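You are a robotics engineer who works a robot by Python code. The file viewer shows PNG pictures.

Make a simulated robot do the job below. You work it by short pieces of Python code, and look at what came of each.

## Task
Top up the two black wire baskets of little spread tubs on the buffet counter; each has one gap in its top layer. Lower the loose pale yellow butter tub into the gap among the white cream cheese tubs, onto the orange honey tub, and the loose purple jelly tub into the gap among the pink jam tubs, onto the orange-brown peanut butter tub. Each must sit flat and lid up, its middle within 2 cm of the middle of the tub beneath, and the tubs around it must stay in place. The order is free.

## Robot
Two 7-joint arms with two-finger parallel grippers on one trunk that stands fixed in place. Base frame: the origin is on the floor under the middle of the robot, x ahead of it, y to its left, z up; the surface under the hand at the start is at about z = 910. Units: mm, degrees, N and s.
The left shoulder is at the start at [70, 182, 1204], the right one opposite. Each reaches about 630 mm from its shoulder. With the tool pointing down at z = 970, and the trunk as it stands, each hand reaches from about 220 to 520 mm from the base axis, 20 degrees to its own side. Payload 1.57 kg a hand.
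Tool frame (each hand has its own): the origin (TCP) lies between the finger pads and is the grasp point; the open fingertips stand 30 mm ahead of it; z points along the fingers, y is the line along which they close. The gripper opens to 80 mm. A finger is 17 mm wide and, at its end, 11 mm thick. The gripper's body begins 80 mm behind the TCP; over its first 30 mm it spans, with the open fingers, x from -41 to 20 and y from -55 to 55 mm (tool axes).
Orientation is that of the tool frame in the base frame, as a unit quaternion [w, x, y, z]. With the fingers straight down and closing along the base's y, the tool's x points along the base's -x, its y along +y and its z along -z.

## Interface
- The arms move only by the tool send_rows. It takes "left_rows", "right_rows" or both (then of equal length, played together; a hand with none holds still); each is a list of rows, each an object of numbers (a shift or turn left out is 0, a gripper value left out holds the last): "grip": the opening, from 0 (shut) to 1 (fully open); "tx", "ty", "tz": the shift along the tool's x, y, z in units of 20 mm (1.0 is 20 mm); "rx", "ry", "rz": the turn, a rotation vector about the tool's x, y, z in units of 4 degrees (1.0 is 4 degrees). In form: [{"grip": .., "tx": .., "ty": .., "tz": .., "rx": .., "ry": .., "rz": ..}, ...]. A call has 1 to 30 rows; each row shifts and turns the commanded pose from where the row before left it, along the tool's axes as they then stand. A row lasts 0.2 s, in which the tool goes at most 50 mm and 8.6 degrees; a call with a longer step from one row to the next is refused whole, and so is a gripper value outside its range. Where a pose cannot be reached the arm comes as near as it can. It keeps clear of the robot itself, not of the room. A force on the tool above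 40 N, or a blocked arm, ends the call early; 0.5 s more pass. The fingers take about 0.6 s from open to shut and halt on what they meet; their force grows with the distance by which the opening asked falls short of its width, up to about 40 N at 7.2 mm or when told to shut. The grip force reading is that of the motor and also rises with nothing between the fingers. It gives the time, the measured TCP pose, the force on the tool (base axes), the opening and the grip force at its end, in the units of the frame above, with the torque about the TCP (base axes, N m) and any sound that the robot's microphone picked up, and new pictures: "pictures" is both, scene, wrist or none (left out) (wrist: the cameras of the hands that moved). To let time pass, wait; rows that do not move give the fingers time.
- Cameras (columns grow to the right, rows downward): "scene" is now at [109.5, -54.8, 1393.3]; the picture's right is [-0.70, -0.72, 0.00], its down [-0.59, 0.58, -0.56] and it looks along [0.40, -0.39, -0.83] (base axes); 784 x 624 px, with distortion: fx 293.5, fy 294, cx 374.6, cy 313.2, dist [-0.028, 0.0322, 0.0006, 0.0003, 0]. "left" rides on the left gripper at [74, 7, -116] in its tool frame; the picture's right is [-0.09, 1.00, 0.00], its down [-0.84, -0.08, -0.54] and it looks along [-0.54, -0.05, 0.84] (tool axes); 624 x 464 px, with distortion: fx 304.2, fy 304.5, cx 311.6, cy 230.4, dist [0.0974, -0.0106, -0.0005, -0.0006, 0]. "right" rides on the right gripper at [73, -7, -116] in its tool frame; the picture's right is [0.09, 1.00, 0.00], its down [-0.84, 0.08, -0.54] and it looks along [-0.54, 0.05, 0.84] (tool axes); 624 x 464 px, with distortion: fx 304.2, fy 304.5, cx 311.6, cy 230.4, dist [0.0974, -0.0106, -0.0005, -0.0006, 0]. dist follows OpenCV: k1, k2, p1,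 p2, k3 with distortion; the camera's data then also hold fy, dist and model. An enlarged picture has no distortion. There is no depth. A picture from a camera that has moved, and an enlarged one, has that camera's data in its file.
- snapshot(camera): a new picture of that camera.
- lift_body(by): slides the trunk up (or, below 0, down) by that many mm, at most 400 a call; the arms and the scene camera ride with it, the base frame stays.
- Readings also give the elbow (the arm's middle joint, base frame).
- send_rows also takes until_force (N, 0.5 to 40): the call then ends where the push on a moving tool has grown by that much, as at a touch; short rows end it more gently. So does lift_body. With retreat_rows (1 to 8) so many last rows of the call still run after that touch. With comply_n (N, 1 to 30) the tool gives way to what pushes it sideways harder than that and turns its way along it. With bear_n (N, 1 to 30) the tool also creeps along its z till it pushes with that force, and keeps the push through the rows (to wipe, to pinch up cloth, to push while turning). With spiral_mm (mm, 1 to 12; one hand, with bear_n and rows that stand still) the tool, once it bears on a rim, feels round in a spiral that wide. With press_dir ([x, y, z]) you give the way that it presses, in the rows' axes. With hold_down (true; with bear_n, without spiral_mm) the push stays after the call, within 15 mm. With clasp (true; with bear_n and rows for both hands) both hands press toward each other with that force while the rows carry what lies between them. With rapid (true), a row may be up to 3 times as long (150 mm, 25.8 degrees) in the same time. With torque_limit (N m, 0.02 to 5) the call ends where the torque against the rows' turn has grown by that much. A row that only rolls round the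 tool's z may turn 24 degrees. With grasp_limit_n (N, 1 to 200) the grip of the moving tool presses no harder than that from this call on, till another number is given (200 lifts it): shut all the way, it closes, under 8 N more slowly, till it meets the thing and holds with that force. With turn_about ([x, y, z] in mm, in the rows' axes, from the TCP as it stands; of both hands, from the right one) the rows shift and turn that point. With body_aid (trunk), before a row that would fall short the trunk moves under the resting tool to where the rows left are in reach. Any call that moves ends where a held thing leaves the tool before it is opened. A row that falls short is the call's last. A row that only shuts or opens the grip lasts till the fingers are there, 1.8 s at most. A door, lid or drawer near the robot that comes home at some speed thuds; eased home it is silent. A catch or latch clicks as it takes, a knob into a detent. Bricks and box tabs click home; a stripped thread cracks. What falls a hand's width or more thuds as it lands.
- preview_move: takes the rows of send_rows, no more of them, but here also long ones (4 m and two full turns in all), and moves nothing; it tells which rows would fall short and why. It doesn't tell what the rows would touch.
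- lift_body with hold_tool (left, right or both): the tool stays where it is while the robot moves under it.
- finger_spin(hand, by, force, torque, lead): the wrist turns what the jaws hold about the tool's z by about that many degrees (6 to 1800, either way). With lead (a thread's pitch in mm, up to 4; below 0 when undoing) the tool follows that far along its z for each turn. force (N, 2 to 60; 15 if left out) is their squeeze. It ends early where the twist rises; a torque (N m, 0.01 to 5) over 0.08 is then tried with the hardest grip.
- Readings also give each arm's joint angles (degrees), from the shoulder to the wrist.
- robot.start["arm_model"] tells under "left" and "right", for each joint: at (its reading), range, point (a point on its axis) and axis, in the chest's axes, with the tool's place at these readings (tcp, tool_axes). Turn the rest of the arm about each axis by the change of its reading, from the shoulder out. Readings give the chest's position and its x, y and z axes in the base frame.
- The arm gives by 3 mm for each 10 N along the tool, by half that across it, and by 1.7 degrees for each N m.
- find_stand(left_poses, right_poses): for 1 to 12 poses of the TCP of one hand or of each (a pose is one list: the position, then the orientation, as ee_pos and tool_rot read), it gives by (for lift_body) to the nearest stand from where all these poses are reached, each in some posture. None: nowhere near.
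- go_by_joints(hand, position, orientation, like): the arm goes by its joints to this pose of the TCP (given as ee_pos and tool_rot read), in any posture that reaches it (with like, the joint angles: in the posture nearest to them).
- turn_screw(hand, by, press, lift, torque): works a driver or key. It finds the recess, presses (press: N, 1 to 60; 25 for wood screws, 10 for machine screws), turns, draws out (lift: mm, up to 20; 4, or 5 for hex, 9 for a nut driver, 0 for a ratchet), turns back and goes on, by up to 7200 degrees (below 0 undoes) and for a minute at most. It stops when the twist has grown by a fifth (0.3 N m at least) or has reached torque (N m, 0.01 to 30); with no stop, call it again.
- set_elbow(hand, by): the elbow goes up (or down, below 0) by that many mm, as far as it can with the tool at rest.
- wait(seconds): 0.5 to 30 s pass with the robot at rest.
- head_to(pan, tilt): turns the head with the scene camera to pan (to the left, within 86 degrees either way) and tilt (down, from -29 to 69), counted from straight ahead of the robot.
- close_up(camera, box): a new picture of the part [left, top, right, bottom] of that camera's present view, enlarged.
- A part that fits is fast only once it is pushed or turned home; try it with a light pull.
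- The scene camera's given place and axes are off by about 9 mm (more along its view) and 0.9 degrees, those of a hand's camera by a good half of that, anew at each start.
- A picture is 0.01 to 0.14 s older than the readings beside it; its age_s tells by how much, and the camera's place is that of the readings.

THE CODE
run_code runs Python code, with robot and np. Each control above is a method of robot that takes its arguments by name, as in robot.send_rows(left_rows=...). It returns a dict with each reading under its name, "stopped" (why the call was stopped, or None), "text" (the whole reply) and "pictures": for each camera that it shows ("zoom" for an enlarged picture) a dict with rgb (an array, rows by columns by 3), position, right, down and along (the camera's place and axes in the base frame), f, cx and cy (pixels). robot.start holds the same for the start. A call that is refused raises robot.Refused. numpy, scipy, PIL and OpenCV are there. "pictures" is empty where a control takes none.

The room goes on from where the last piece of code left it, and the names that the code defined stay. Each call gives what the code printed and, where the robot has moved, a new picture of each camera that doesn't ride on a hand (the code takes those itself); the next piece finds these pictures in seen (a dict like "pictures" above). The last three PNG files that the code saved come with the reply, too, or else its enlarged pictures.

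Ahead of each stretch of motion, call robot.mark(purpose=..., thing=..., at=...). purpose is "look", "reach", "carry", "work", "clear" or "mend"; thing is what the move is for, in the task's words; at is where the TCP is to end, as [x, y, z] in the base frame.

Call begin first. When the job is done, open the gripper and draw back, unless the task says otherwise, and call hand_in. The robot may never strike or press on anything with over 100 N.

Request:
begin()

```text
The code runs in /workdir/runs/start0.
t: 0.0
left_ee_pos: [346.2, 252.5, 1169.2]
left_tool_rot: [-0.001, -0.002, 1.0, 0.0]
left_wrist_force: [0.1, 0.1, -0.6]
left_wrist_torque: [-0.01, 0.01, -0.01]
left_opening: 80.0
left_grasp_force: 0.0
left_joint angles: [132.1, 53.8, -103.8, 88.5, 114.4, -111.0, 36.3]
left_elbow: [178.8, 344.8, 1298.0]
right_ee_pos: [284.6, -376.0, 1175.5]
right_tool_rot: [0.0, 0.001, 1.0, 0.0]
right_wrist_force: [-0.4, -1.0, -0.7]
right_wrist_torque: [-0.02, 0.0, 0.0]
right_opening: 80.1
right_grasp_force: 0.1
right_joint angles: [111.3, -1.6, 65.5, 85.1, 68.8, 115.1, 87.0]
right_elbow: [271.0, -194.6, 1293.8]
trunk travel left (down, up): [-842.0, 98.0]
chest position: [3.1, 0.5, 1204.9]
chest axes: [[1.0, 0.0004, -0.0025], [-0.0004, 1.0, 0.0], [0.0025, 0.0, 1.0]]
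head pan, tilt: [-44.4, 55.9]
at 0 s; pictures: scene
```

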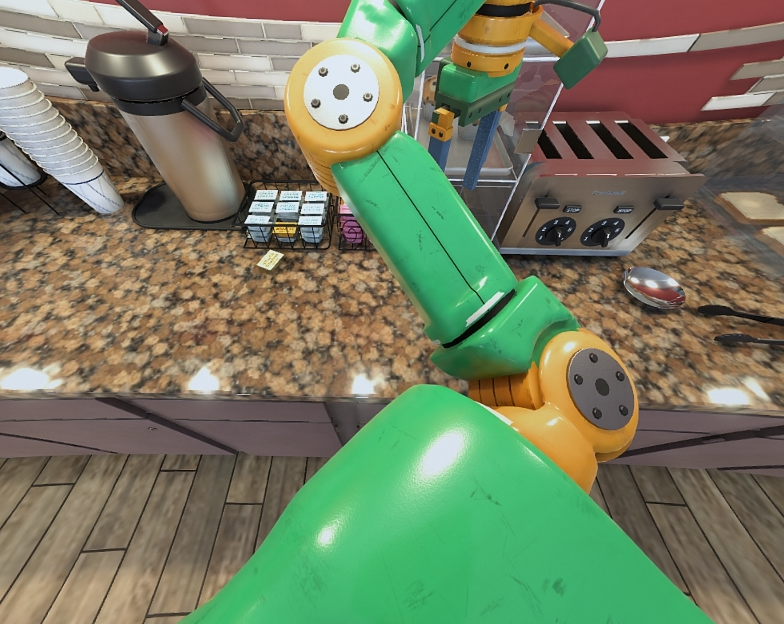

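```python
from PIL import Image
import json
print(robot.start.keys())
print(robot.start['text'])
print(robot.start['arm_model'])
def save(p,name):
    Image.fromarray(np.asarray(p['rgb']).astype(np.uint8)).save(name)
r=robot.snapshot(camera='right'); print(r['text']); pr0=r['pictures']['right']; save(pr0,'r0.png')
print({k:v for k,v in pr0.items() if k!='rgb'})
r=robot.snapshot(camera='left'); pl0=r['pictures']['left']; save(pl0,'l0.png')
r=robot.close_up(camera='scene',box=[220,160,400,300]); print(r['text']); z0=r['pictures']['zoom']; save(z0,'z0.png')
print({k:v for k,v in z0.items() if k!='rgb'})
```

```text
dict_keys(['stopped', 'text', 't', 'left_ee_pos', 'left_tool_rot', 'left_wrist_force', 'left_wrist_torque', 'left_opening', 'left_grasp_force', 'left_joint angles', 'left_elbow', 'right_ee_pos', 'right_tool_rot', 'right_wrist_force', 'right_wrist_torque', 'right_opening', 'right_grasp_force', 'right_joint angles', 'right_elbow', 'trunk travel left (down, up)', 'chest position', 'chest axes', 'head pan, tilt', 'pictures', 'arm_model'])
t: 0.0
left_ee_pos: [346.2, 252.5, 1169.2]
left_tool_rot: [-0.001, -0.002, 1.0, 0.0]
left_wrist_force: [0.1, 0.1, -0.6]
left_wrist_torque: [-0.01, 0.01, -0.01]
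left_opening: 80.0
left_grasp_force: 0.0
left_joint angles: [132.1, 53.8, -103.8, 88.5, 114.4, -111.0, 36.3]
left_elbow: [178.8, 344.8, 1298.0]
right_ee_pos: [284.6, -376.0, 1175.5]
right_tool_rot: [0.0, 0.001, 1.0, 0.0]
right_wrist_force: [-0.4, -1.0, -0.7]
right_wrist_torque: [-0.02, 0.0, 0.0]
right_opening: 80.1
right_grasp_force: 0.1
right_joint angles: [111.3, -1.6, 65.5, 85.1, 68.8, 115.1, 87.0]
right_elbow: [271.0, -194.6, 1293.8]
trunk travel left (down, up): [-842.0, 98.0]
chest position: [3.1, 0.5, 1204.9]
chest axes: [[1.0, 0.0004, -0.0025], [-0.0004, 1.0, 0.0], [0.0025, 0.0, 1.0]]
head pan, tilt: [-44.4, 55.9]
{'left': {'at': [132.09, 53.84, -103.77, 88.54, 114.44, -110.96, 36.32], 'range': [[-66.0, 170.0], [-23.0, 147.0], [-147.0, 147.0], [2.0, 144.0], [-164.0, 164.0], [-115.0, 115.0], [-172.0, 172.0]], 'point': [[67.0, 129.8, 0.0], [67.0, 182.1, 0.0], [95.6, 235.0, 26.0], [179.0, 345.5, 94.4], [236.8, 328.3, 126.4], [339.9, 252.6, 175.9], [340.1, 252.6, 120.9]], 'axis': [[0.0, -1.0, 0.0], [-0.6722, 0.0, 0.7404], [-0.4369, -0.8073, -0.3966], [0.5106, 0.1404, -0.8483], [-0.7514, 0.5524, -0.3609], [-0.5917, -0.8062, -0.0019], [-0.0039, 0.0005, 1.0]], 'slides': [False, False, False, False, False, False, False], 'tcp': [340.7, 252.5, -34.1], 'tool_axes': [[-1.0, -0.0007, -0.0039], [-0.0007, 1.0, -0.0005], [0.0039, -0.0005, -1.0]]}, 'right': {'at': [111.34, -1.59, 65.49, 85.11, 68.8, 115.14, 87.01], 'range': [[-66.0, 170.0], [-23.0, 147.0], [-147.0, 147.0], [2.0, 144.0], [-164.0, 164.0], [-115.0, 115.0], [-172.0, 172.0]], 'point': [[67.0, -129.8, 0.0], [67.0, -182.0, 0.0], [128.0, -180.2, 24.0], [267.3, -196.3, 88.8], [285.1, -252.2, 123.6], [278.5, -376.2, 181.9], [278.7, -376.2, 126.9]], 'axis': [[0.0, -1.0, 0.0], [0.3663, 0.0, -0.9305], [0.9301, 0.0278, 0.3661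], [0.344, -0.4148, -0.8424], [-0.0487, -0.9038, 0.4251], [0.9986, -0.052, 0.004], [0.004, -0.0006, -1.0]], 'slides': [False, False, False, False, False, False, False], 'tcp': [279.3, -376.3, -28.1], 'tool_axes': [[-1.0, -0.0003, -0.004], [-0.0003, 1.0, -0.0006], [0.004, -0.0006, -1.0]]}}
taken
{'position': array([ 212. , -382.5, 1291. ]), 'right': array([-0.0941,  0.9956, -0.0013]), 'down': array([0.8366, 0.0798, 0.542 ]), 'along': array([ 0.5397,  0.0499, -0.8403]), 'f': 304.2, 'cx': 311.6, 'cy': 230.4, 'fy': 304.5, 'dist': array([ 0.0974, -0.0106, -0.0005, -0.0006,  0.    ]), 'model': 'radial', 'age_s': 0.046}
4.33 times; it has an f, cx and cy of its own
{'position': array([ 109.5,  -54.8, 1393.3]), 'right': array([-0.6989, -0.7153,  0.0017]), 'down': array([-0.5938,  0.5789, -0.5588]), 'along': array([ 0.3987, -0.3915, -0.8293]), 'f': 1270.0, 'cx': 673.5, 'cy': 676.7, 'age_s': 0.042}
at 0 s; pictures: r0.png, l0.png, z0.png
```

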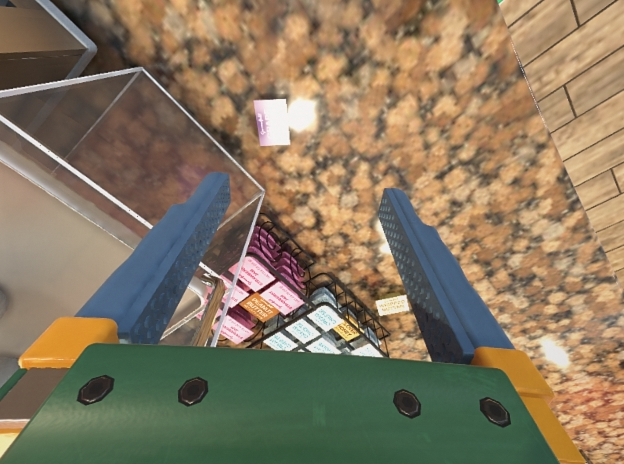

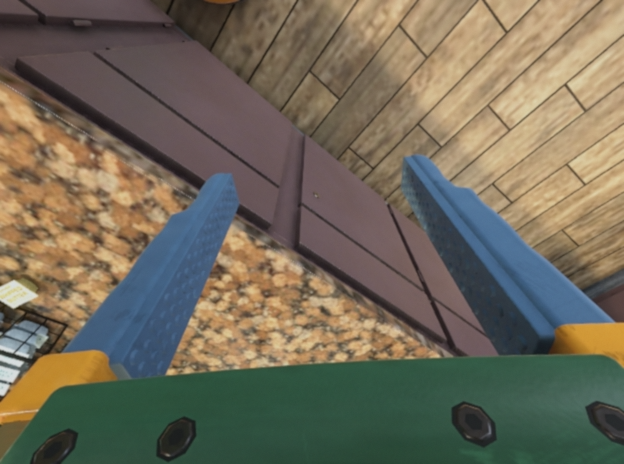

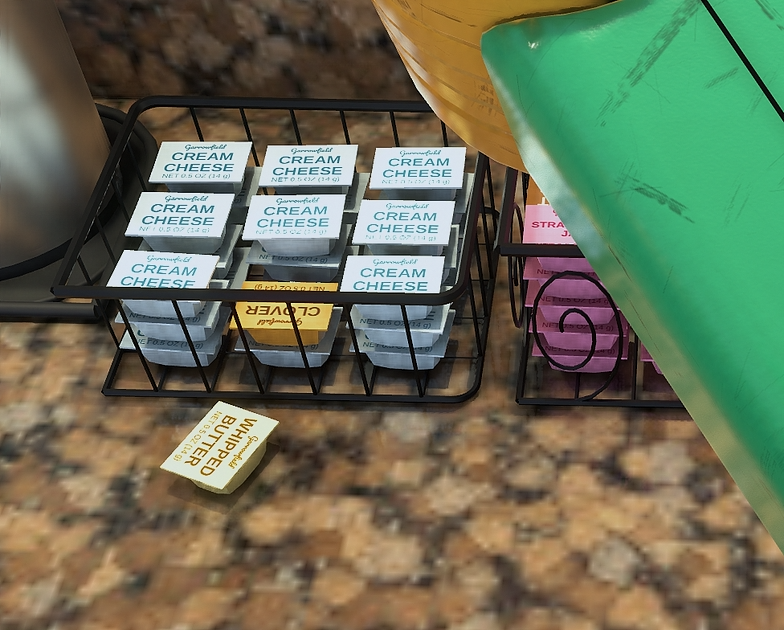

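```python
import cv2
from scipy.spatial.transform import Rotation as Rot
def ray(p,u,v):
    f=p['f']; fy=p.get('fy',f)
    if 'dist' in p and p['dist'] is not None:
        K=np.array([[f,0,p['cx']],[0,fy,p['cy']],[0,0,1]])
        xy=cv2.undistortPoints(np.array([[[u,v]]],float),K,np.array(p['dist'],float))[0,0]
    else: xy=np.array([(u-p['cx'])/f,(v-p['cy'])/fy])
    d=xy[0]*np.array(p['right'])+xy[1]*np.array(p['down'])+np.array(p['along'])
    return np.array(p['position'],float), d/np.linalg.norm(d)
def onz(p,u,v,z):
    o,d=ray(p,u,v); return o+d*(z-o[2])/d[2]
def proj(p,X):
    X=np.array(X,float)-p['position']
    c=np.array([X@p['right'],X@p['down'],X@p['along']])
    f=p['f']; fy=p.get('fy',f)
    x,y=c[0]/c[2],c[1]/c[2]
    if 'dist' in p and p['dist'] is not None:
        k1,k2,p1,p2,k3=p['dist']; r2=x*x+y*y; s=1+k1*r2+k2*r2*r2+k3*r2**3
        x,y=x*s+2*p1*x*y+p2*(r2+2*x*x), y*s+p1*(r2+2*y*y)+2*p2*x*y
    return np.array([f*x+p['cx'],fy*y+p['cy']])
def tri(obs):
    A=np.zeros((3,3));b=np.zeros(3);R=[]
    for p,u,v in obs:
        o,d=ray(p,u,v);M=np.eye(3)-np.outer(d,d);A+=M;b+=M@o;R.append((o,M))
    X=np.linalg.solve(A,b)
    return X,[round(float(np.linalg.norm(M@(X-o))),1) for o,M in R]
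def zoom(cam,box,name=None):
    r=robot.close_up(camera=cam,box=box); p=r['pictures']['zoom']
    if name: save(p,name)
    return p
zr1=zoom('right',[200,205,400,365],'zr1.png')
zr2=zoom('right',[220,80,330,165],'zr2.png')
zr3=zoom('right',[300,265,420,360],'zr3.png')
print(zr1['rgb'].shape)
```

```text
(458, 624, 3)
at 0 s; pictures: zr1.png, zr2.png, zr3.png
```

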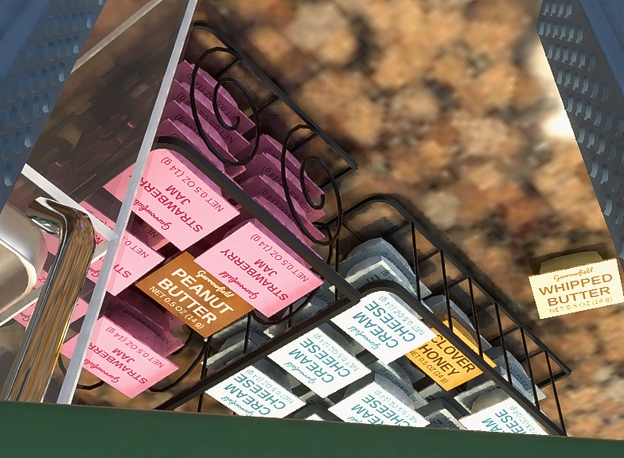

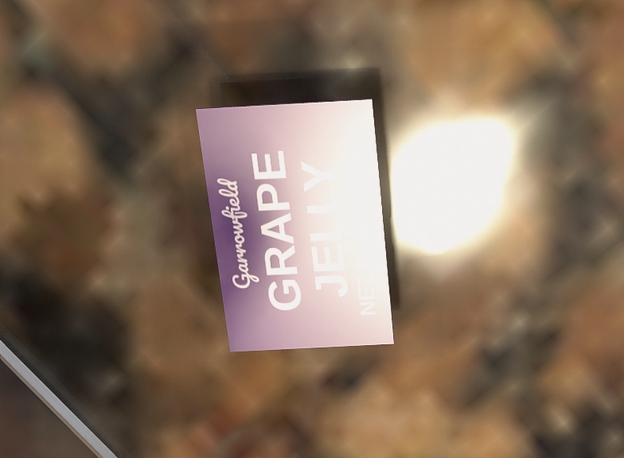

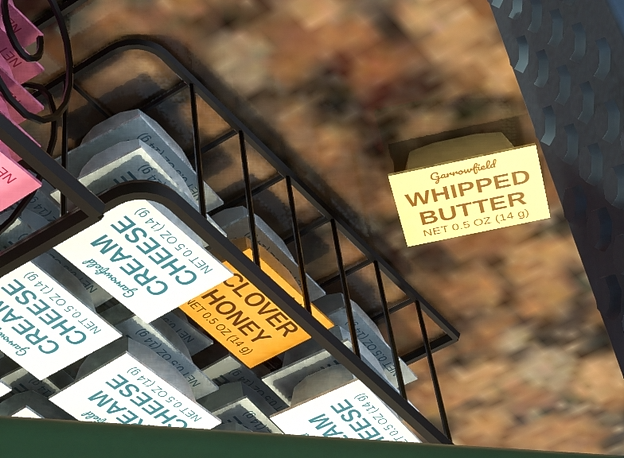

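```python
np.set_printoptions(precision=1,suppress=True)
zs1=zoom('scene',[240,210,330,280],'zs1.png')
zs2=zoom('scene',[400,40,620,270],'zs2.png')
zl1=zoom('left',[0,265,150,400],'zl1.png')
B=[]
for a,b in [((279,421),(389,171)),((223,489),(537,144)),((160,466),(551,218)),((220,401),(407,247))]:
    X,e=tri([(z0,*a),(zr3,*b)]);B.append(X);print(X,e)
B=np.array(B);print(B.mean(0),[np.linalg.norm(B[i]-B[(i+1)%4]) for i in range(4)])
for z in (920,925,930):
    J=np.array([onz(zr2,*c,z) for c in [(196,108),(372,99),(394,344),(230,351)]]);print(J,J.mean(0),[np.linalg.norm(J[i]-J[(i+1)%4]) for i in range(4)])
```

```text
[ 582.  -240.2  924.7] [5.5, 5.5]
[ 562.3 -193.7  925.9] [4.7, 4.7]
[ 596.7 -179.6  926.1] [4.8, 4.8]
[ 616.5 -226.6  925.2] [4.3, 4.3]
[ 589.4 -210.   925.5] [np.float64(50.498847938245824), np.float64(37.15370147413817), np.float64(50.95443094452948), np.float64(37.08303308011396)]
[[ 283.9 -441.5  920. ]
 [ 278.8 -405.6  920. ]
 [ 328.9 -398.3  920. ]
 [ 333.9 -434.3  920. ]] [ 306.4 -419.9  920. ] [np.float64(36.262209628418915), np.float64(50.64289374600915), np.float64(36.418857752888236), np.float64(50.477834288115794)]
[[ 283.  -440.7  925. ]
 [ 277.9 -405.3  925. ]
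 [ 327.3 -398.1  925. ]
 [ 332.3 -433.6  925. ]] [ 305.1 -419.4  925. ] [np.float64(35.77350060377718), np.float64(49.960374962370196), np.float64(35.92803756753931), np.float64(49.79754002547271)]
[[ 282.  -439.9  930. ]
 [ 277.  -405.   930. ]
 [ 325.8 -397.8  930. ]
 [ 330.6 -432.9  930. ]] [ 303.8 -418.9  930. ] [np.float64(35.28479157913539), np.float64(49.27785617873125), np.float64(35.437217382190454), np.float64(49.11724576282957)]
at 0 s; pictures: zs1.png, zs2.png, zl1.png
```

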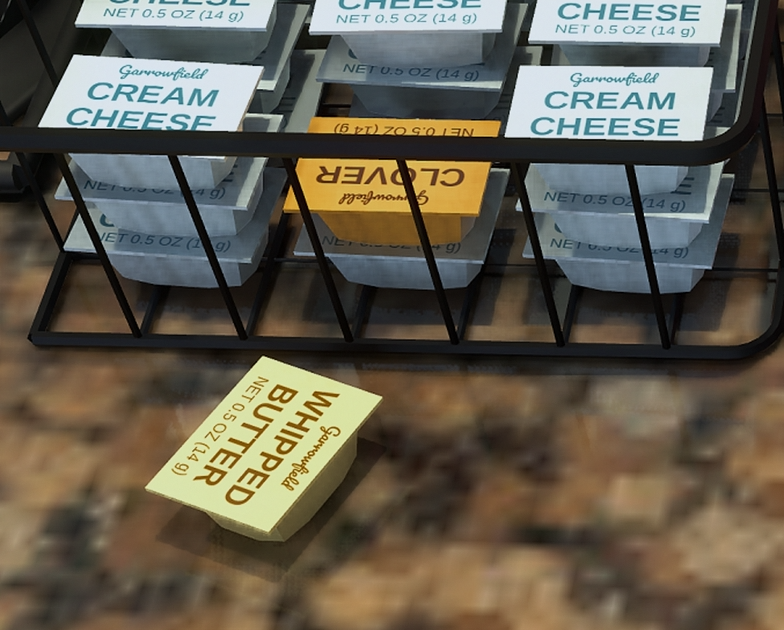

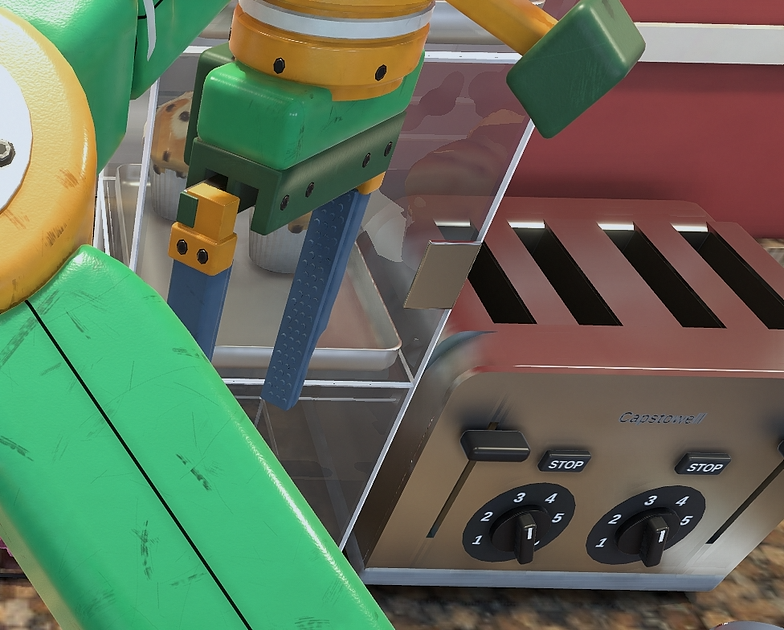

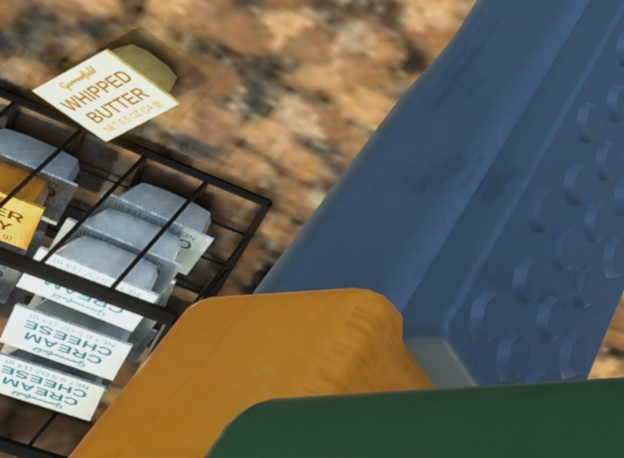

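```python
zr4=zoom('right',[215,245,320,335],'zr4.png')
zs3=zoom('scene',[236,175,340,258],'zs3.png')
zl2=zoom('left',[0,270,100,400],'zl2.png')
B=[]
for a,b,c in [((383,396),(389,171),(32,90)),((268,534),(537,144),(107,49)),((145,488),(551,218),(179,103)),((263,356),(407,247),(109,143))]:
    X,e=tri([(zs1,*a),(zr3,*b),(zl1,*c)]);B.append(X);print(X,e, tri([(zr3,*b),(zl1,*c)]))
B=np.array(B);print(B.mean(0),[np.linalg.norm(B[i]-B[(i+1)%4]) for i in range(4)])
```

```text
[ 570.9 -240.9  932.3] [8.8, 4.3, 5.2] (array([ 568. , -244. ,  929.7]), [0.9, 0.9])
[ 552.5 -194.7  931.9] [8.5, 3.6, 6.1] (array([ 549.7, -197.9,  929.3]), [2.1, 2.1])
[ 586.  -181.1  932.1] [8.4, 3.3, 6.1] (array([ 583.4, -184.1,  929.4]), [2.1, 2.1])
[ 606.3 -227.2  931.6] [7.7, 3.4, 5.0] (array([ 603.9, -230. ,  929.2]), [1.2, 1.2])
[ 578.9 -211.   932. ] [np.float64(49.7684368646582), np.float64(36.17743558894975), np.float64(50.389506025752155), np.float64(37.95068431744904)]
at 0 s; pictures: zr4.png, zs3.png, zl2.png
```

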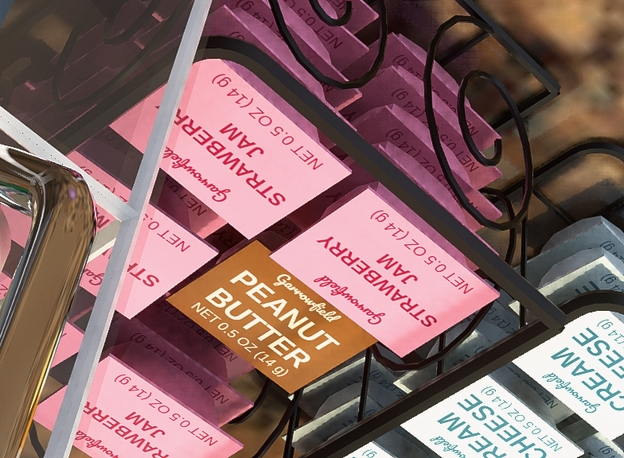

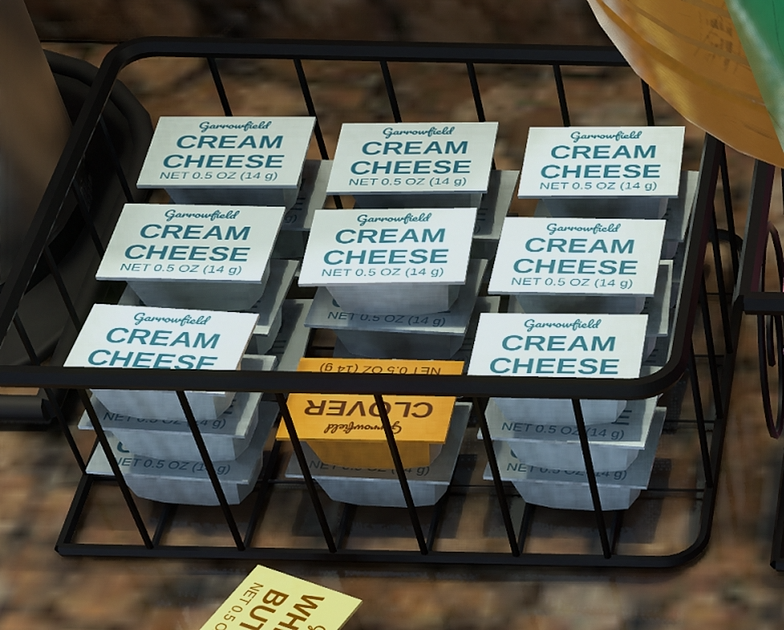

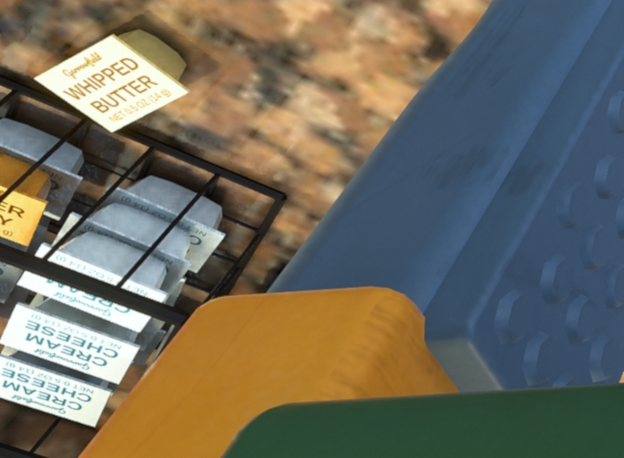

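```python
from scipy.optimize import least_squares
def fitrect(p,cs,L=50,W=36,z=None):
    # corners: TL,TR,BR,BL (text upright), None if hidden
    loc=np.array([[-L/2,W/2],[L/2,W/2],[L/2,-W/2],[-L/2,-W/2]])
    idx=[i for i in range(4) if cs[i] is not None]
    def res(x):
        zz=x[3] if z is None else z
        c,s=np.cos(x[2]),np.sin(x[2])
        return np.concatenate([proj(p,[x[0]+c*loc[i,0]-s*loc[i,1],x[1]+s*loc[i,0]+c*loc[i,1],zz])-cs[i] for i in idx])
    m=np.mean([onz(p,*cs[i],z or 950) for i in idx],0)
    best=min((least_squares(res,[m[0],m[1],a,m[2]]) for a in (0,1.57,3.14,-1.57)),key=lambda r:r.cost)
    x=best.x
    return np.array([x[0],x[1],x[3] if z is None else z,(np.degrees(x[2])+180)%360-180,np.sqrt(2*best.cost/len(idx))])
T={'butter':(zs1,[(383,396),(268,534),(145,488),(263,356)]),
'c00':(zs3,[(160,116),(314,116),(300,186),(136,184)]),
'c01':(zs3,[(341,123),(498,122),(487,191),(326,192)]),
'c02':(zs3,[(529,127),(685,126),(679,194),(519,196)]),
'c10':(zs3,[(125,204),(286,207),(262,281),(95,278)]),
'c11':(zs3,[(314,209),(477,208),(466,282),(297,284)]),
'c12':(zs3,[(502,217),(665,219),(657,295),(488,291)]),
'c20':(zs3,[(92,303),(258,313),None,None]),
'c22':(zs3,[(479,313),(647,314),None,None]),
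'honey':(zs3,[(445,443),(275,438),(303,357),(465,361)]),
'honey_r':(zr3,[None,(335,324),(250,368),(180,307)]),
'butter_r':(zr3,[(389,171),(537,144),(551,218),(407,247)]),
'jelly_r':(zr2,[(230,351),(196,108),(372,99),(394,344)]),
'pb':(zr4,[(255,240),None,(290,395),(166,299)]),
'j_fl':(zr4,[(402,358),(270,254),(367,187),(500,293)]),
'j_fr':(zr4,[(250,240),(110,125),None,(352,172)]),
}
for k,(p,cs) in T.items(): print(k,fitrect(p,cs))
s0=robot.start['pictures']['scene']
print('edge',[onz(s0,*c,910) for c in [(0,393),(200,394),(380,396),(660,405),(780,410)]])
print('wall',[onz(s0,*c,910) for c in [(130,178),(260,183)]])
print('case r',[onz(pr0,*c,910) for c in [(141,68),(264,192)]])
```

```text
butter [ 584.9 -207.1  936.3  112.3    0.9]
c00 [ 733.3 -304.9  975.1 -133.1    2.3]
c01 [ 691.4 -345.8  973.9 -132.5    1.2]
c02 [ 651.2 -389.7  971.3 -132.5    0.9]
c10 [ 700.6 -271.5  975.4 -135.4    0.7]
c11 [ 656.5 -312.9  976.2 -132.3    1.3]
c12 [ 612.5 -351.   976.4 -134.1    2.1]
c20 [ 661.6 -235.9  978.1 -139.5    0. ]
c22 [ 585.  -320.6  972.8 -134.7    0. ]
honey [ 624.2 -278.8  957.    43.7    1.1]
honey_r [ 670.3 -271.2  909.4   45.8    5.7]
butter_r [ 577.2 -214.2  930.6  111.5    2. ]
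jelly_r [ 305.4 -419.5  923.8 -171.8    0.4]
pb [ 551.1 -425.5  979.3   44.9    1.4]
j_fl [ 514.2 -394.2  995.2 -133.5    1.6]
j_fr [ 480.1 -434.9  989.1 -135.4    1.4]
edge [array([655.9, 262.2, 910. ]), array([430. ,  41.7, 910. ]), array([ 216.4, -173. ,  910. ]), array([-112.8, -491. ,  910. ]), array([-228.4, -608.7,  910. ])]
wall [array([1167. , -106.8,  910. ]), array([ 890.4, -361.5,  910. ])]
case r [array([ 268.6, -560.8,  910. ]), array([ 400.5, -430.8,  910. ])]
at 0 s; pictures: none, as the robot has not moved
```

```python
U=np.array([-1,-1,0])/2**.5; V=np.array([1,-1,0])/2**.5; Z=np.array([0,0,1.])
def uvz(X): X=np.array(X); return np.array([X@U,X@V,X[2]])
def xyz(u,v,z): return u*U+v*V+z*Z
def plane(p,a,b):
    o,d1=ray(p,*a);_,d2=ray(p,*b);n=np.cross(d1,d2);n/=np.linalg.norm(n);return n,n@o
def line_at(pls,u):
    A=np.array([p[0] for p in pls]+[U]);b=np.array([p[1] for p in pls]+[u]);return uvz(np.linalg.lstsq(A,b,rcond=None)[0])
ps=plane(zs3,(0,378),(640,385));pr=plane(zr3,(175,203),(430,427));pl=plane(zl2,(0,252),(180,318))
for u in (-200,-245,-290): print(line_at([ps,pr],u),line_at([pl,pr],u),line_at([ps,pl],u))
print('rim corner FR',uvz(tri([(zs3,672,372),(zr3,135,190)])[0]))
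print('base corner FL',uvz(tri([(zs3,60,552),(zr3,458,337),(zl2,285,197)])[0]),uvz(tri([(zr3,458,337),(zl2,285,197)])[0]))
print('honey corners',uvz(tri([(zs3,275,438),(zr3,335,324),(zl2,46,202)])[0]),uvz(tri([(zr3,335,324),(zl2,46,202)])[0]),uvz(tri([(zr3,250,368),(zl2,28,247)])[0]))
zf1=zoom('right',[130,150,270,270],'zf1.png')
zf2=zoom('right',[350,165,490,285],'zf2.png')
zf3=zoom('scene',[410,90,530,200],'zf3.png')
```

```text
[-200.   599.4  995.4] [-200.   607.9  981.5] [-200.   629.8  970.3]
[-245.   598.6  996.2] [-245.   607.8  981.1] [-245.   631.6  969. ]
[-290.   597.8  996.9] [-290.   607.7  980.8] [-290.   633.3  967.7]
rim corner FR [-147.5  620.5  977.6]
base corner FL [-337.2  608.2  917.1] [-334.   608.2  914.5]
honey corners [-262.7  619.6  952.8] [-258.7  619.8  950.3] [-259.6  656.4  950.6]
at 0 s; pictures: zf1.png, zf2.png, zf3.png
```

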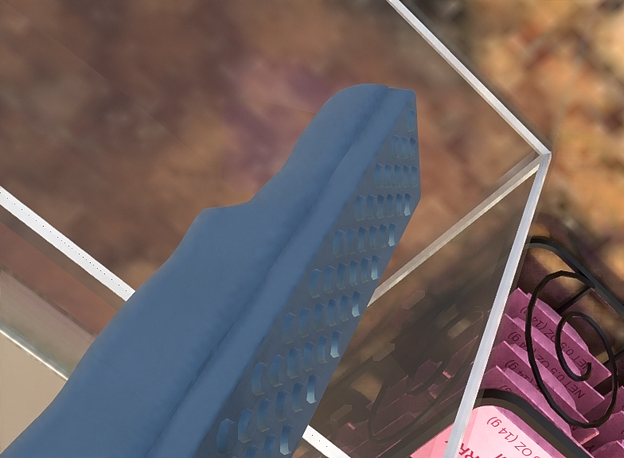

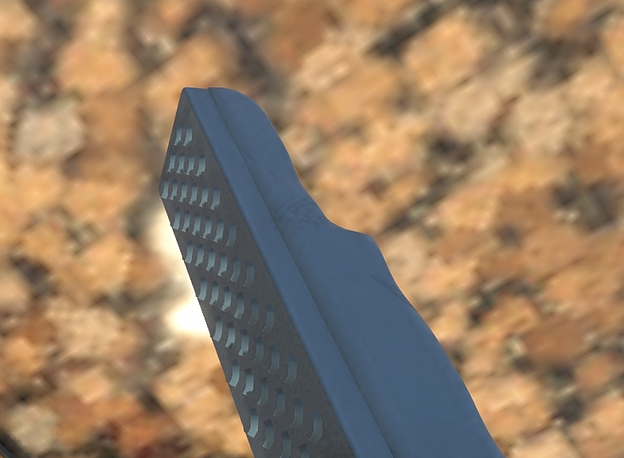

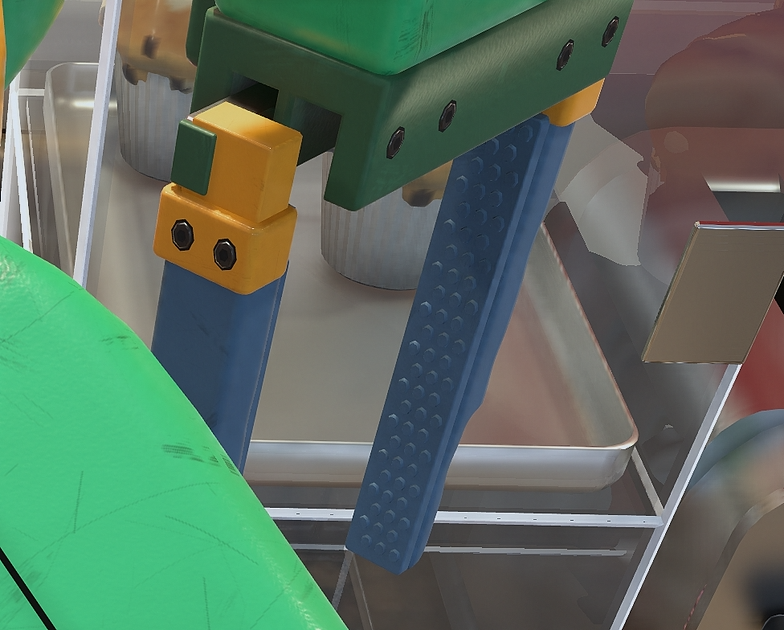

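```python
am=robot.start['arm_model']['right']
AT=np.array(am['at']);PT=np.array(am['point']);AX=np.array(am['axis']);AX/=np.linalg.norm(AX,axis=1)[:,None];RG=np.array(am['range'])
CH=np.array(robot.start['chest position']);CA=np.array(robot.start['chest axes']).T
def fk(q,dz=0,allp=False):
    R=np.eye(3);t=np.zeros(3);pts=[]
    for i in range(7):
        pts.append(R@PT[i]+t)
        Ri=Rot.from_rotvec(AX[i]*np.radians(q[i]-AT[i])).as_matrix()
        t=t+R@(PT[i]-Ri@PT[i]);R=R@Ri
    p=CA@(R@np.array(am['tcp'])+t)+CH+Z*dz; Rt=CA@R@np.array(am['tool_axes']).T
    if allp: return p,Rt,np.array(pts)@CA.T+CH+Z*dz
    return p,Rt
def ik(p,R,q0,dz=0,w=0.003):
    def res(q):
        a,b=fk(q,dz); return np.concatenate([a-p,200*Rot.from_matrix(b@R.T).as_rotvec(),w*(q-q0)])
    r=least_squares(res,np.clip(q0,RG[:,0]+1.1,RG[:,1]-1.1),bounds=(RG[:,0]+1,RG[:,1]-1))
    return r.x,np.linalg.norm(r.fun[:6])
def ori(az,t):
    a=np.radians(az);t=np.radians(t);h=np.array([np.cos(a),np.sin(a),0])
    z=h*np.sin(t)-Z*np.cos(t);x=h*np.cos(t)+Z*np.sin(t)
    return np.column_stack([x,np.cross(z,x),z])
def quat(R): q=Rot.from_matrix(R).as_quat(); return [float(q[3]),*map(float,q[:3])]
def q2R(q): return Rot.from_quat([q[1],q[2],q[3],q[0]]).as_matrix()
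TIP=np.array([-8.5,0,30.])   # lowest fingertip edge when leaning with camera on top
def tcp_for(tip,R): return np.array(tip,float)-R@TIP
print(fk(AT,allp=True))
for q4 in (2,10,15,20,25,30,40):
    q=AT.copy();q[3]=q4;P=fk(q,allp=True)[2];print(q4,np.linalg.norm(P[5]-P[1]))
SH=fk(AT,allp=True)[2][1]
for name,tip,azs in [('honey',xyz(-236,640,968),(-45,-40,-35)),('pb',xyz(-89,692,995),(-45,)),('butter',[577,-214,924],(21.5,)),('jelly',[305,-419,924],(-82,))]:
  for az in azs:
    for t in (30,35,40,45,50,55):
        R=ori(az,t);p=tcp_for(tip,R);w=p-210*R[:,2]
        r=robot.find_stand(right_poses=[[*map(float,p),*quat(R)]])
        print(name,az,t,'wrist',w,'hor %.0f 3d %.0f'%(np.linalg.norm((w-SH)[:2]),np.linalg.norm(w-SH)),r['text'][:100])
```

```text
(array([ 282.5, -375.7, 1176.1]), array([[-1., -0.,  0.],
       [-0.,  1., -0.],
       [-0., -0., -1.]]), array([[  70.2, -129.3, 1204.7],
       [  70.2, -181.5, 1204.7],
       [ 131.2, -179.6, 1228.6],
       [ 270.7, -195.7, 1293. ],
       [ 288.6, -251.6, 1327.8],
       [ 282.2, -375.6, 1386.1],
       [ 282.3, -375.6, 1331.1]]))
2 420.77452107292913
10 422.3641327877287
15 422.3144125719944
20 421.46204736180914
25 419.8086674006195
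30 417.35743513873854
40 410.08168760744326
honey -45 30 wrist [ 539.8 -206.  1180.1] hor 470 3d 471 by: None
honey -45 35 wrist [ 527.  -193.3 1169.5] hor 457 3d 458 by: None
honey -45 40 wrist [ 514.9 -181.2 1157.3] hor 445 3d 447 by: None
honey -45 45 wrist [ 503.7 -169.9 1143.7] hor 434 3d 438 by: None
honey -45 50 wrist [ 493.3 -159.5 1128.8] hor 424 3d 430 by: None
honey -45 55 wrist [ 483.9 -150.1 1112.6] hor 415 3d 425 by: None
honey -40 30 wrist [ 533.1 -213.3 1180.1] hor 464 3d 465 by: None
honey -40 35 wrist [ 519.3 -201.7 1169.5] hor 450 3d 451 by: None
honey -40 40 wrist [ 506.2 -190.7 1157.3] hor 436 3d 439 by: None
honey -40 45 wrist [ 494.  -180.4 1143.7] hor 424 3d 428 by: None
honey -40 50 wrist [ 482.8 -171.  1128.8] hor 413 3d 420 by: None
honey -40 55 wrist [ 472.6 -162.4 1112.6] hor 403 3d 413 by: None
honey -35 30 wrist [ 527.2 -221.1 1180.1] hor 459 3d 459 by: None
honey -35 35 wrist [ 512.4 -210.7 1169.5] hor 443 3d 445 by: None
honey -35 40 wrist [ 498.4 -200.9 1157.3] hor 429 3d 431 by: None
honey -35 45 wrist [ 485.3 -191.8 1143.7] hor 415 3d 420 by: None
honey -35 50 wrist [ 473.3 -183.4 1128.8] hor 403 3d 410 by: None
honey -35 55 wrist [ 462.4 -175.7 1112.6] hor 392 3d 403 by: -100.0
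pb -45 30 wrist [ 472.6 -346.7 1207.1] hor 435 3d 435 by: None
pb -45 35 wrist [ 459.8 -334.  1196.5] hor 418 3d 419 by: None
pb -45 40 wrist [ 447.8 -321.9 1184.3] hor 403 3d 403 by: None
pb -45 45 wrist [ 436.5 -310.6 1170.7] hor 388 3d 390 by: 0.0
pb -45 50 wrist [ 426.1 -300.2 1155.8] hor 375 3d 378 by: 0.0
pb -45 55 wrist [ 416.7 -290.8 1139.6] hor 363 3d 369 by: -100.0
butter 21.5 30 wrist [ 472.2 -255.3 1136.1] hor 409 3d 414 by: None
butter 21.5 35 wrist [ 455.4 -261.9 1125.5] hor 394 3d 401 by: -100.0
butter 21.5 40 wrist [ 439.5 -268.2 1113.3] hor 379 3d 390 by: -100.0
butter 21.5 45 wrist [ 424.7 -274.  1099.7] hor 366 3d 381 by: -100.0
butter 21.5 50 wrist [ 411.  -279.4 1084.8] hor 355 3d 374 by: -100.0
butter 21.5 55 wrist [ 398.6 -284.3 1068.6] hor 344 3d 370 by: -100.0
jelly -82 30 wrist [ 289.3 -307.5 1136.1] hor 253 3d 262 by: 0.0
jelly -82 35 wrist [ 286.8 -289.6 1125.5] hor 242 3d 255 by: 0.0
jelly -82 40 wrist [ 284.4 -272.7 1113.3] hor 233 3d 250 by: 0.0
jelly -82 45 wrist [ 282.2 -256.9 1099.7] hor 225 3d 248 by: 0.0
jelly -82 50 wrist [ 280.2 -242.3 1084.8] hor 219 3d 249 by: 0.0
jelly -82 55 wrist [ 278.3 -229.1 1068.6] hor 214 3d 253 by: 0.0
at 0 s; pictures: scene
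```

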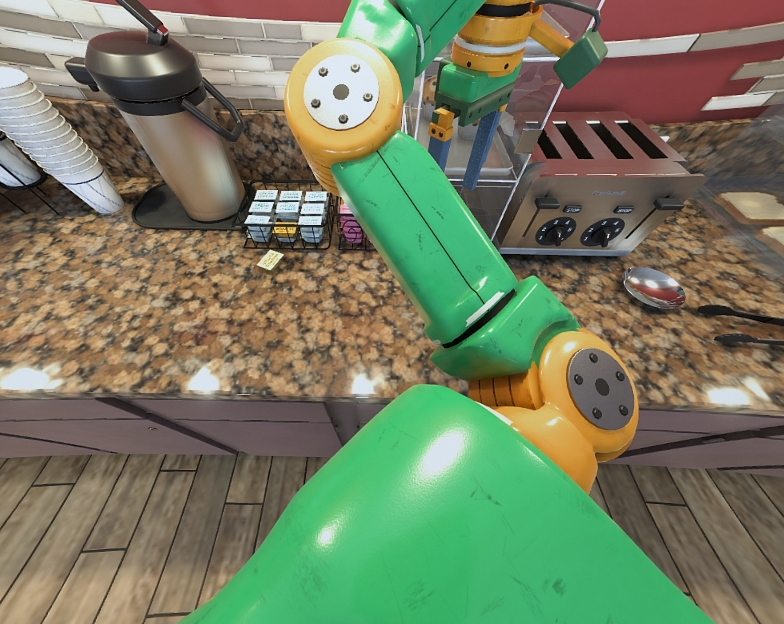

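```python
def rows_from(poses,p0,R0,grips=None):
    rows=[];p,R=np.array(p0,float),R0
    for i,(p1,R1) in enumerate(poses):
        d=R.T@(np.array(p1)-p)/20; rv=np.degrees(Rot.from_matrix(R.T@R1).as_rotvec())/4
        row=dict(tx=float(d[0]),ty=float(d[1]),tz=float(d[2]),rx=float(rv[0]),ry=float(rv[1]),rz=float(rv[2]))
        if grips is not None and grips[i] is not None: row['grip']=float(grips[i])
        rows.append(row);p,R=np.array(p1,float),R1
    return rows
def slerp(R0,R1,s): return R0@Rot.from_rotvec(Rot.from_matrix(R0.T@R1).as_rotvec()*s).as_matrix()
P0=np.array(robot.start['right_ee_pos']);R0=q2R(robot.start['right_tool_rot'])
for az,t in [(-45,50),(-45,55),(-40,50),(-38,50),(-35,50)]:
    R=ori(az,t);p=tcp_for(xyz(-236,640,968+75),R)
    Rj=ori(-82,45);pj=tcp_for([305,-419,1050],Rj)
    r=robot.preview_move(right_rows=rows_from([(pj,Rj),(p,R)],P0,R0))
    print(az,t,np.linalg.norm(p-210*R[:,2]-SH),r['text'])
```

```text
-45 50 423.68366128944217 every row is in reach
-45 55 415.225832134042 every row is in reach
-40 50 412.73423400392977 every row is in reach
-38 50 408.72174795859655 every row is in reach
-35 50 403.1321929111813 every row is in reach
at 0 s; pictures: scene
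```

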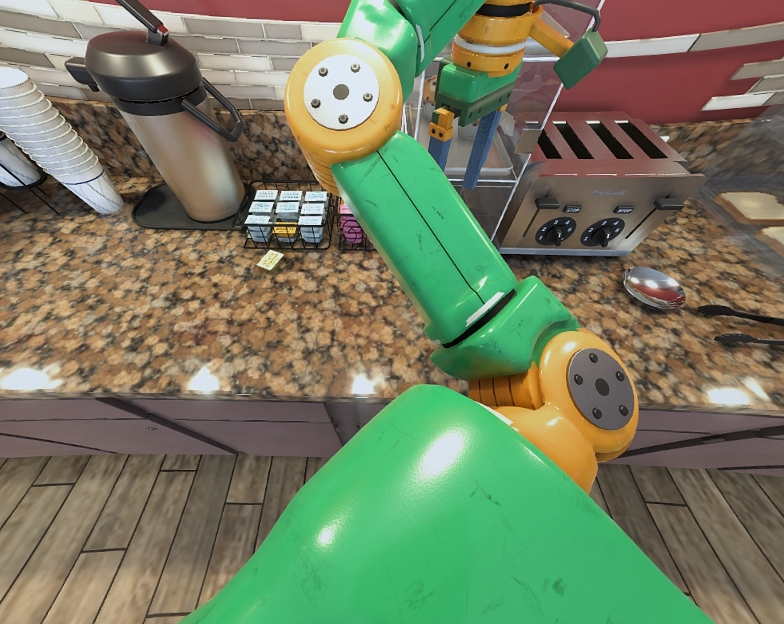

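```python
def onv(p,u,v,vv):
    o,d=ray(p,u,v); return o+d*(vv-o@V)/(d@V)
for z in (910,1000,1100,1200): print(z,proj(zs2,[268.6,-560.8,z]),proj(zs2,[400.5,-430.8,z]),proj(pr0,[400.5,-430.8,z]))
print('shelf',uvz(onv(zs2,412,384,587)),uvz(onv(zr4,130,215,587)))
print('handle mount',uvz(onv(zr1,35,205,587)),'bar',[uvz(onv(zr1,80,228,vv)) for vv in (570,560,550)])
def path(p0,R0,keys,step=30,ang=7):
    # smooth path through key poses, eased at both ends
    from scipy.interpolate import PchipInterpolator
    ps=[np.array(p0,float)]+[np.array(k[0],float) for k in keys];Rs=[R0]+[k[1] for k in keys]
    c=[0]
    for i in range(len(keys)):
        c.append(c[-1]+max(np.linalg.norm(ps[i+1]-ps[i])/step,np.degrees(Rot.from_matrix(Rs[i].T@Rs[i+1]).magnitude())/ang,1e-3))
    c=np.array(c);n=max(1,int(np.ceil(c[-1]*1.15)))
    w=np.ones(n)
    if n>=4: w[0]=w[-1]=.5
    if n>=8: w[1]=w[-2]=.85
    s=np.cumsum(w)/w.sum()*c[-1];f=PchipInterpolator(c,np.array(ps));out=[]
    for x in s:
        i=min(np.searchsorted(c,x,side='right')-1,len(keys)-1)
        out.append((f(x),slerp(Rs[i],Rs[i+1],(x-c[i])/(c[i+1]-c[i]))))
    return out
TJ=42
Rj=ori(-81.8,TJ);pj=tcp_for([305,-417,975],Rj)
poses=path(P0,R0,[(pj,Rj)])
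q=AT.copy()
for p,R in poses:
    q,e=ik(p,R,q,w=0.02);P=fk(q,allp=True)[2]
    print(p,q,round(e,1),'cam',uvz(p+R@[73,-7,-116]),'elbow',P[3])
print(robot.preview_move(right_rows=rows_from(poses,P0,R0))['text'])
```

```text
910 [323.4 605.6] [ 98.5 602.3] [264. 192.]
1000 [362.1 518.7] [108.6 515.2] [253.5 226.9]
1100 [418.6 392.1] [123.4 388.4] [234.  289.9]
1200 [497.3 215.6] [143.9 212. ] [192.7 419.6]
shelf [ 200.6  587.  1105.1] [  24.7  587.  1099.9]
handle mount [  51.   587.  1108.9] bar [array([  44.7,  570. , 1124.5]), array([  49.8,  560. , 1135.6]), array([  54.9,  550. , 1146.7])]
[ 285.2 -376.8 1170.3] [110.   -2.4  66.   85.4  69.1 113.8  85.2] 0.0 cam [ 120.6  423.8 1287.6] elbow [ 272.9 -192.7 1288.3]
[ 286.1 -378.2 1161.6] [108.   -4.1  66.5  87.1  69.1 111.4  80.8] 0.0 cam [ 119.5  429.7 1281.1] elbow [ 276.  -186.2 1281. ]
[ 287.2 -379.9 1151.2] [105.6  -6.2  67.   89.4  69.3 108.4  75.6] 0.0 cam [ 117.6  436.4 1273.2] elbow [ 279.1 -178.2 1272.1]
[ 288.3 -381.5 1140.9] [103.1  -8.5  67.5  91.8  69.8 105.3  70.6] 0.0 cam [ 115.1  442.9 1265.3] elbow [ 281.6 -169.6 1262.9]
[ 289.4 -383.1 1130.6] [100.7 -10.8  68.   94.3  70.4 102.   65.6] 0.0 cam [ 112.   449.  1257.2] elbow [ 283.3 -160.8 1253.3]
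[ 290.5 -384.8 1120.2] [ 98.1 -13.2  68.5  97.   71.4  98.6  60.6] 0.0 cam [ 108.5  454.8 1248.9] elbow [ 284.2 -151.7 1243.6]
[ 291.6 -386.4 1109.9] [ 95.6 -15.7  68.9  99.7  72.6  95.1  55.7] 0.0 cam [ 104.5  460.2 1240.5] elbow [ 284.3 -142.4 1233.7]
[ 292.7 -388.1 1099.6] [ 93.  -18.2  69.4 102.5  74.1  91.5  50.8] 0.0 cam [ 100.1  465.1 1231.8] elbow [ 283.5 -133.1 1223.7]
[ 293.8 -389.7 1089.2] [ 90.3 -20.7  69.9 105.4  75.9  87.8  45.8] 0.0 cam [  95.4  469.5 1223. ] elbow [ 281.9 -123.9 1213.6]
[ 294.9 -391.3 1078.9] [ 84.5 -22.   66.8 108.2  80.3  87.3  40.1] 0.0 cam [  90.4  473.4 1213.8] elbow [ 280.2 -118.6 1193.3]
[ 296.  -393.  1068.6] [ 76.2 -22.   60.9 111.   86.4  89.4  34.5] 0.0 cam [  85.2  476.8 1204.4] elbow [ 276.5 -117.7 1165.2]
[ 297.1 -394.6 1058.2] [ 68.9 -22.   56.4 113.7  91.9  90.6  29.7] 0.0 cam [  79.8  479.6 1194.7] elbow [ 270.  -116.9 1140.7]
[ 298.2 -396.3 1047.9] [ 62.1 -22.   52.7 116.3  97.2  91.1  25.4] 0.0 cam [  74.3  481.8 1184.8] elbow [ 261.4 -116.1 1118.8]
[ 299.3 -397.9 1037.6] [ 55.7 -22.   49.7 118.8 102.2  90.9  21.5] 0.0 cam [  68.9  483.5 1174.5] elbow [ 250.9 -115.4 1099. ]
[ 300.4 -399.5 1027.3] [ 49.6 -22.   47.3 121.  107.3  90.2  17.9] 0.0 cam [  63.5  484.6 1163.9] elbow [ 238.9 -114.8 1081.1]
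[ 301.5 -401.2 1016.9] [ 43.8 -22.   45.4 123.1 112.3  89.   14.5] 0.0 cam [  58.2  485.1 1153.1] elbow [ 225.7 -114.4 1065.1]
[ 302.5 -402.6 1008.1] [ 39.  -22.   44.2 124.6 116.5  87.5  11.7] 0.0 cam [  53.8  485.2 1143.7] elbow [ 213.8 -114.1 1052.9]
[ 303.  -403.4 1003. ] [ 36.3 -22.   43.7 125.4 119.   86.5  10.1] 0.0 cam [  51.4  485.  1138. ] elbow [ 206.5 -113.9 1046.4]
every row is in reach
at 0 s; pictures: scene
```

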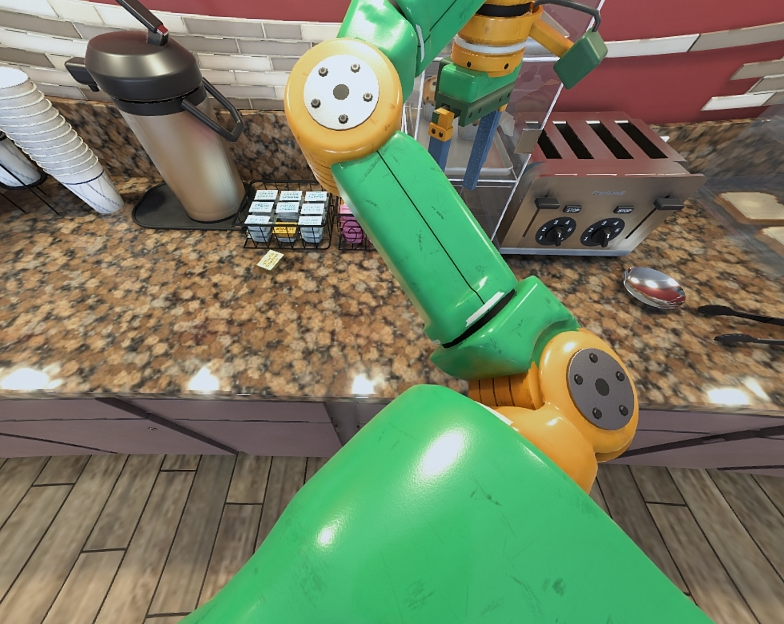

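```python
Rp=ori(-45,TJ)
chk=[(pj,Rj),(tcp_for([305,-419,922],Rj),Rj),(tcp_for([340,-400,1000],Rj),Rj),(tcp_for(xyz(-89,600,1060),Rp),Rp),(tcp_for(xyz(-89,692,1040),Rp),Rp),(tcp_for(xyz(-89,692,985),Rp),Rp)]
tx=robot.preview_move(right_rows=rows_from(chk,P0,R0))['text'];print(tx)
CMD=[P0.copy(),R0.copy()];LOG=[]
def state(r):
    p=np.array(r['right_ee_pos']);R=q2R(r['right_tool_rot']);return p,R
def go(keys,grip=None,g0=None,step=30,ang=7,**kw):
    global last
    poses=path(CMD[0],CMD[1],keys,step,ang)
    gr=None
    if grip is not None: gr=[grip]*len(poses)
    r=robot.send_rows(right_rows=rows_from(poses,CMD[0],CMD[1],gr),pictures='wrist',**kw)
    CMD[0],CMD[1]=poses[-1];last=r;LOG.append(r);show(r);return r
def show(r):
    p,R=state(r)
    print('stopped',r['stopped'],'| tcp',p,'cmd',CMD[0],'roterr',np.degrees(Rot.from_matrix(R@CMD[1].T).as_rotvec()),'tip',p+R@TIP,'uvz',uvz(p+R@TIP))
    print('F',r['right_wrist_force'],'open',r['right_opening'],'gf',r['right_grasp_force'],'q',r['right_joint angles'],'elbow',r['right_elbow'],'chest',r['chest position'])
if 'every row' in tx:
    robot.mark(purpose='reach',thing='loose purple jelly tub',at=[float(x) for x in tcp_for([305,-419,922],Rj)])
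    r=go([(pj,Rj)],grip=0.85)
    print(r['text'])
    pr1=r['pictures']['right'];save(pr1,'r1.png')
```

```text
every row is in reach
stopped None | tcp [ 301.7 -404.9 1002.2] cmd [ 303.  -403.4 1003. ] roterr [ 0.1  0.1 -0.1] tip [ 303.6 -418.5  974.2] uvz [ 81.2 510.6 974.2]
F [-0.9, -0.1, -0.2] open 68.1 gf 0.0 q [125.7, -14.8, 143.4, 126.1, 26.9, -5.7, 46.5] elbow [256.1, -139.0, 1314.8] chest [3.0, 0.9, 1204.9]
t: 5.5
left_ee_pos: [346.1, 252.9, 1169.0]
left_tool_rot: [-0.001, -0.002, 1.0, 0.0]
left_wrist_force: [0.2, -0.6, 0.3]
left_wrist_torque: [0.0, 0.0, 0.0]
left_opening: 80.0
left_grasp_force: 0.1
left_joint angles: [132.1, 53.8, -103.8, 88.5, 114.5, -111.0, 36.3]
left_elbow: [178.8, 344.8, 1298.0]
right_ee_pos: [301.7, -404.9, 1002.2]
right_tool_rot: [0.235, 0.706, -0.612, 0.27]
right_wrist_force: [-0.9, -0.1, -0.2]
right_wrist_torque: [0.02, 0.02, 0.03]
right_opening: 68.1
right_grasp_force: 0.0
right_joint angles: [125.7, -14.8, 143.4, 126.1, 26.9, -5.7, 46.5]
right_elbow: [256.1, -139.0, 1314.8]
right joints allow a turn about the tool's z of: [160.0, -150.0]
trunk travel left (down, up): [-842.0, 98.0]
chest position: [3.0, 0.9, 1204.9]
chest axes: [[1.0, 0.0, -0.0024], [0.0, 1.0, -0.0004], [0.0024, 0.0004, 1.0]]
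head pan, tilt: [-44.4, 55.9]
at 5 s; pictures: scene, r1.png
```

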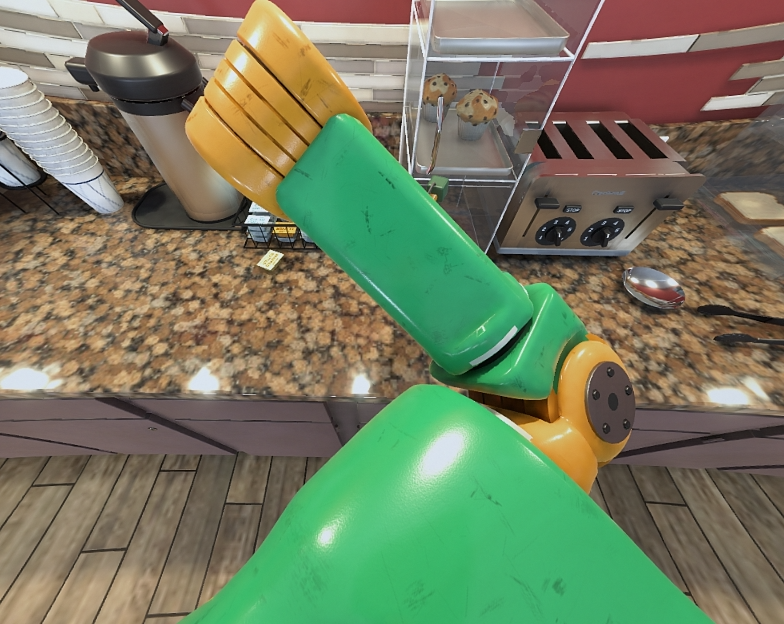

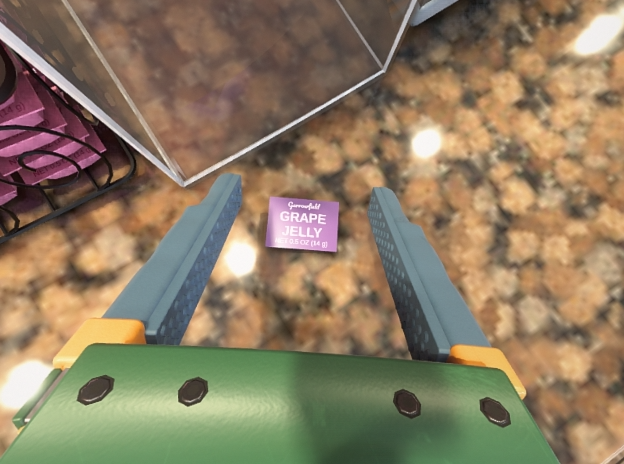

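```python
zj1=zoom('right',[250,185,355,263],'zj1.png')
zg1=zoom('right',[180,155,290,237],'zg1.png')
zg2=zoom('right',[335,165,445,247],'zg2.png')
for z in (zj1,zg1,zf1,zf2): print({k:v for k,v in z.items() if k!='rgb'})
```

```text
{'position': array([ 305.2, -379.8, 1136.5]), 'right': array([-1. , -0.2,  0.1]), 'down': array([-0.2,  1. , -0.2]), 'along': array([-0. , -0.2, -1. ]), 'f': 1793.7, 'cx': 365.1, 'cy': 266.7, 'age_s': 0.044}
{'position': array([ 305.2, -379.8, 1136.5]), 'right': array([-1. , -0.2,  0.1]), 'down': array([-0.2,  1. , -0.2]), 'along': array([-0. , -0.2, -1. ]), 'f': 1714.4, 'cx': 736.4, 'cy': 421.3, 'age_s': 0.044}
{'position': array([ 212. , -382.5, 1291. ]), 'right': array([-0.1,  1. , -0. ]), 'down': array([0.8, 0.1, 0.5]), 'along': array([ 0.5,  0. , -0.8]), 'f': 1171.1, 'cx': 729.8, 'cy': 306.4, 'age_s': 0.046}
{'position': array([ 212. , -382.5, 1291. ]), 'right': array([-0.1,  1. , -0. ]), 'down': array([0.8, 0.1, 0.5]), 'along': array([ 0.5,  0. , -0.8]), 'f': 1169.5, 'cx': -94.7, 'cy': 249.6, 'age_s': 0.046}
at 5 s; pictures: zj1.png, zg1.png, zg2.png
```

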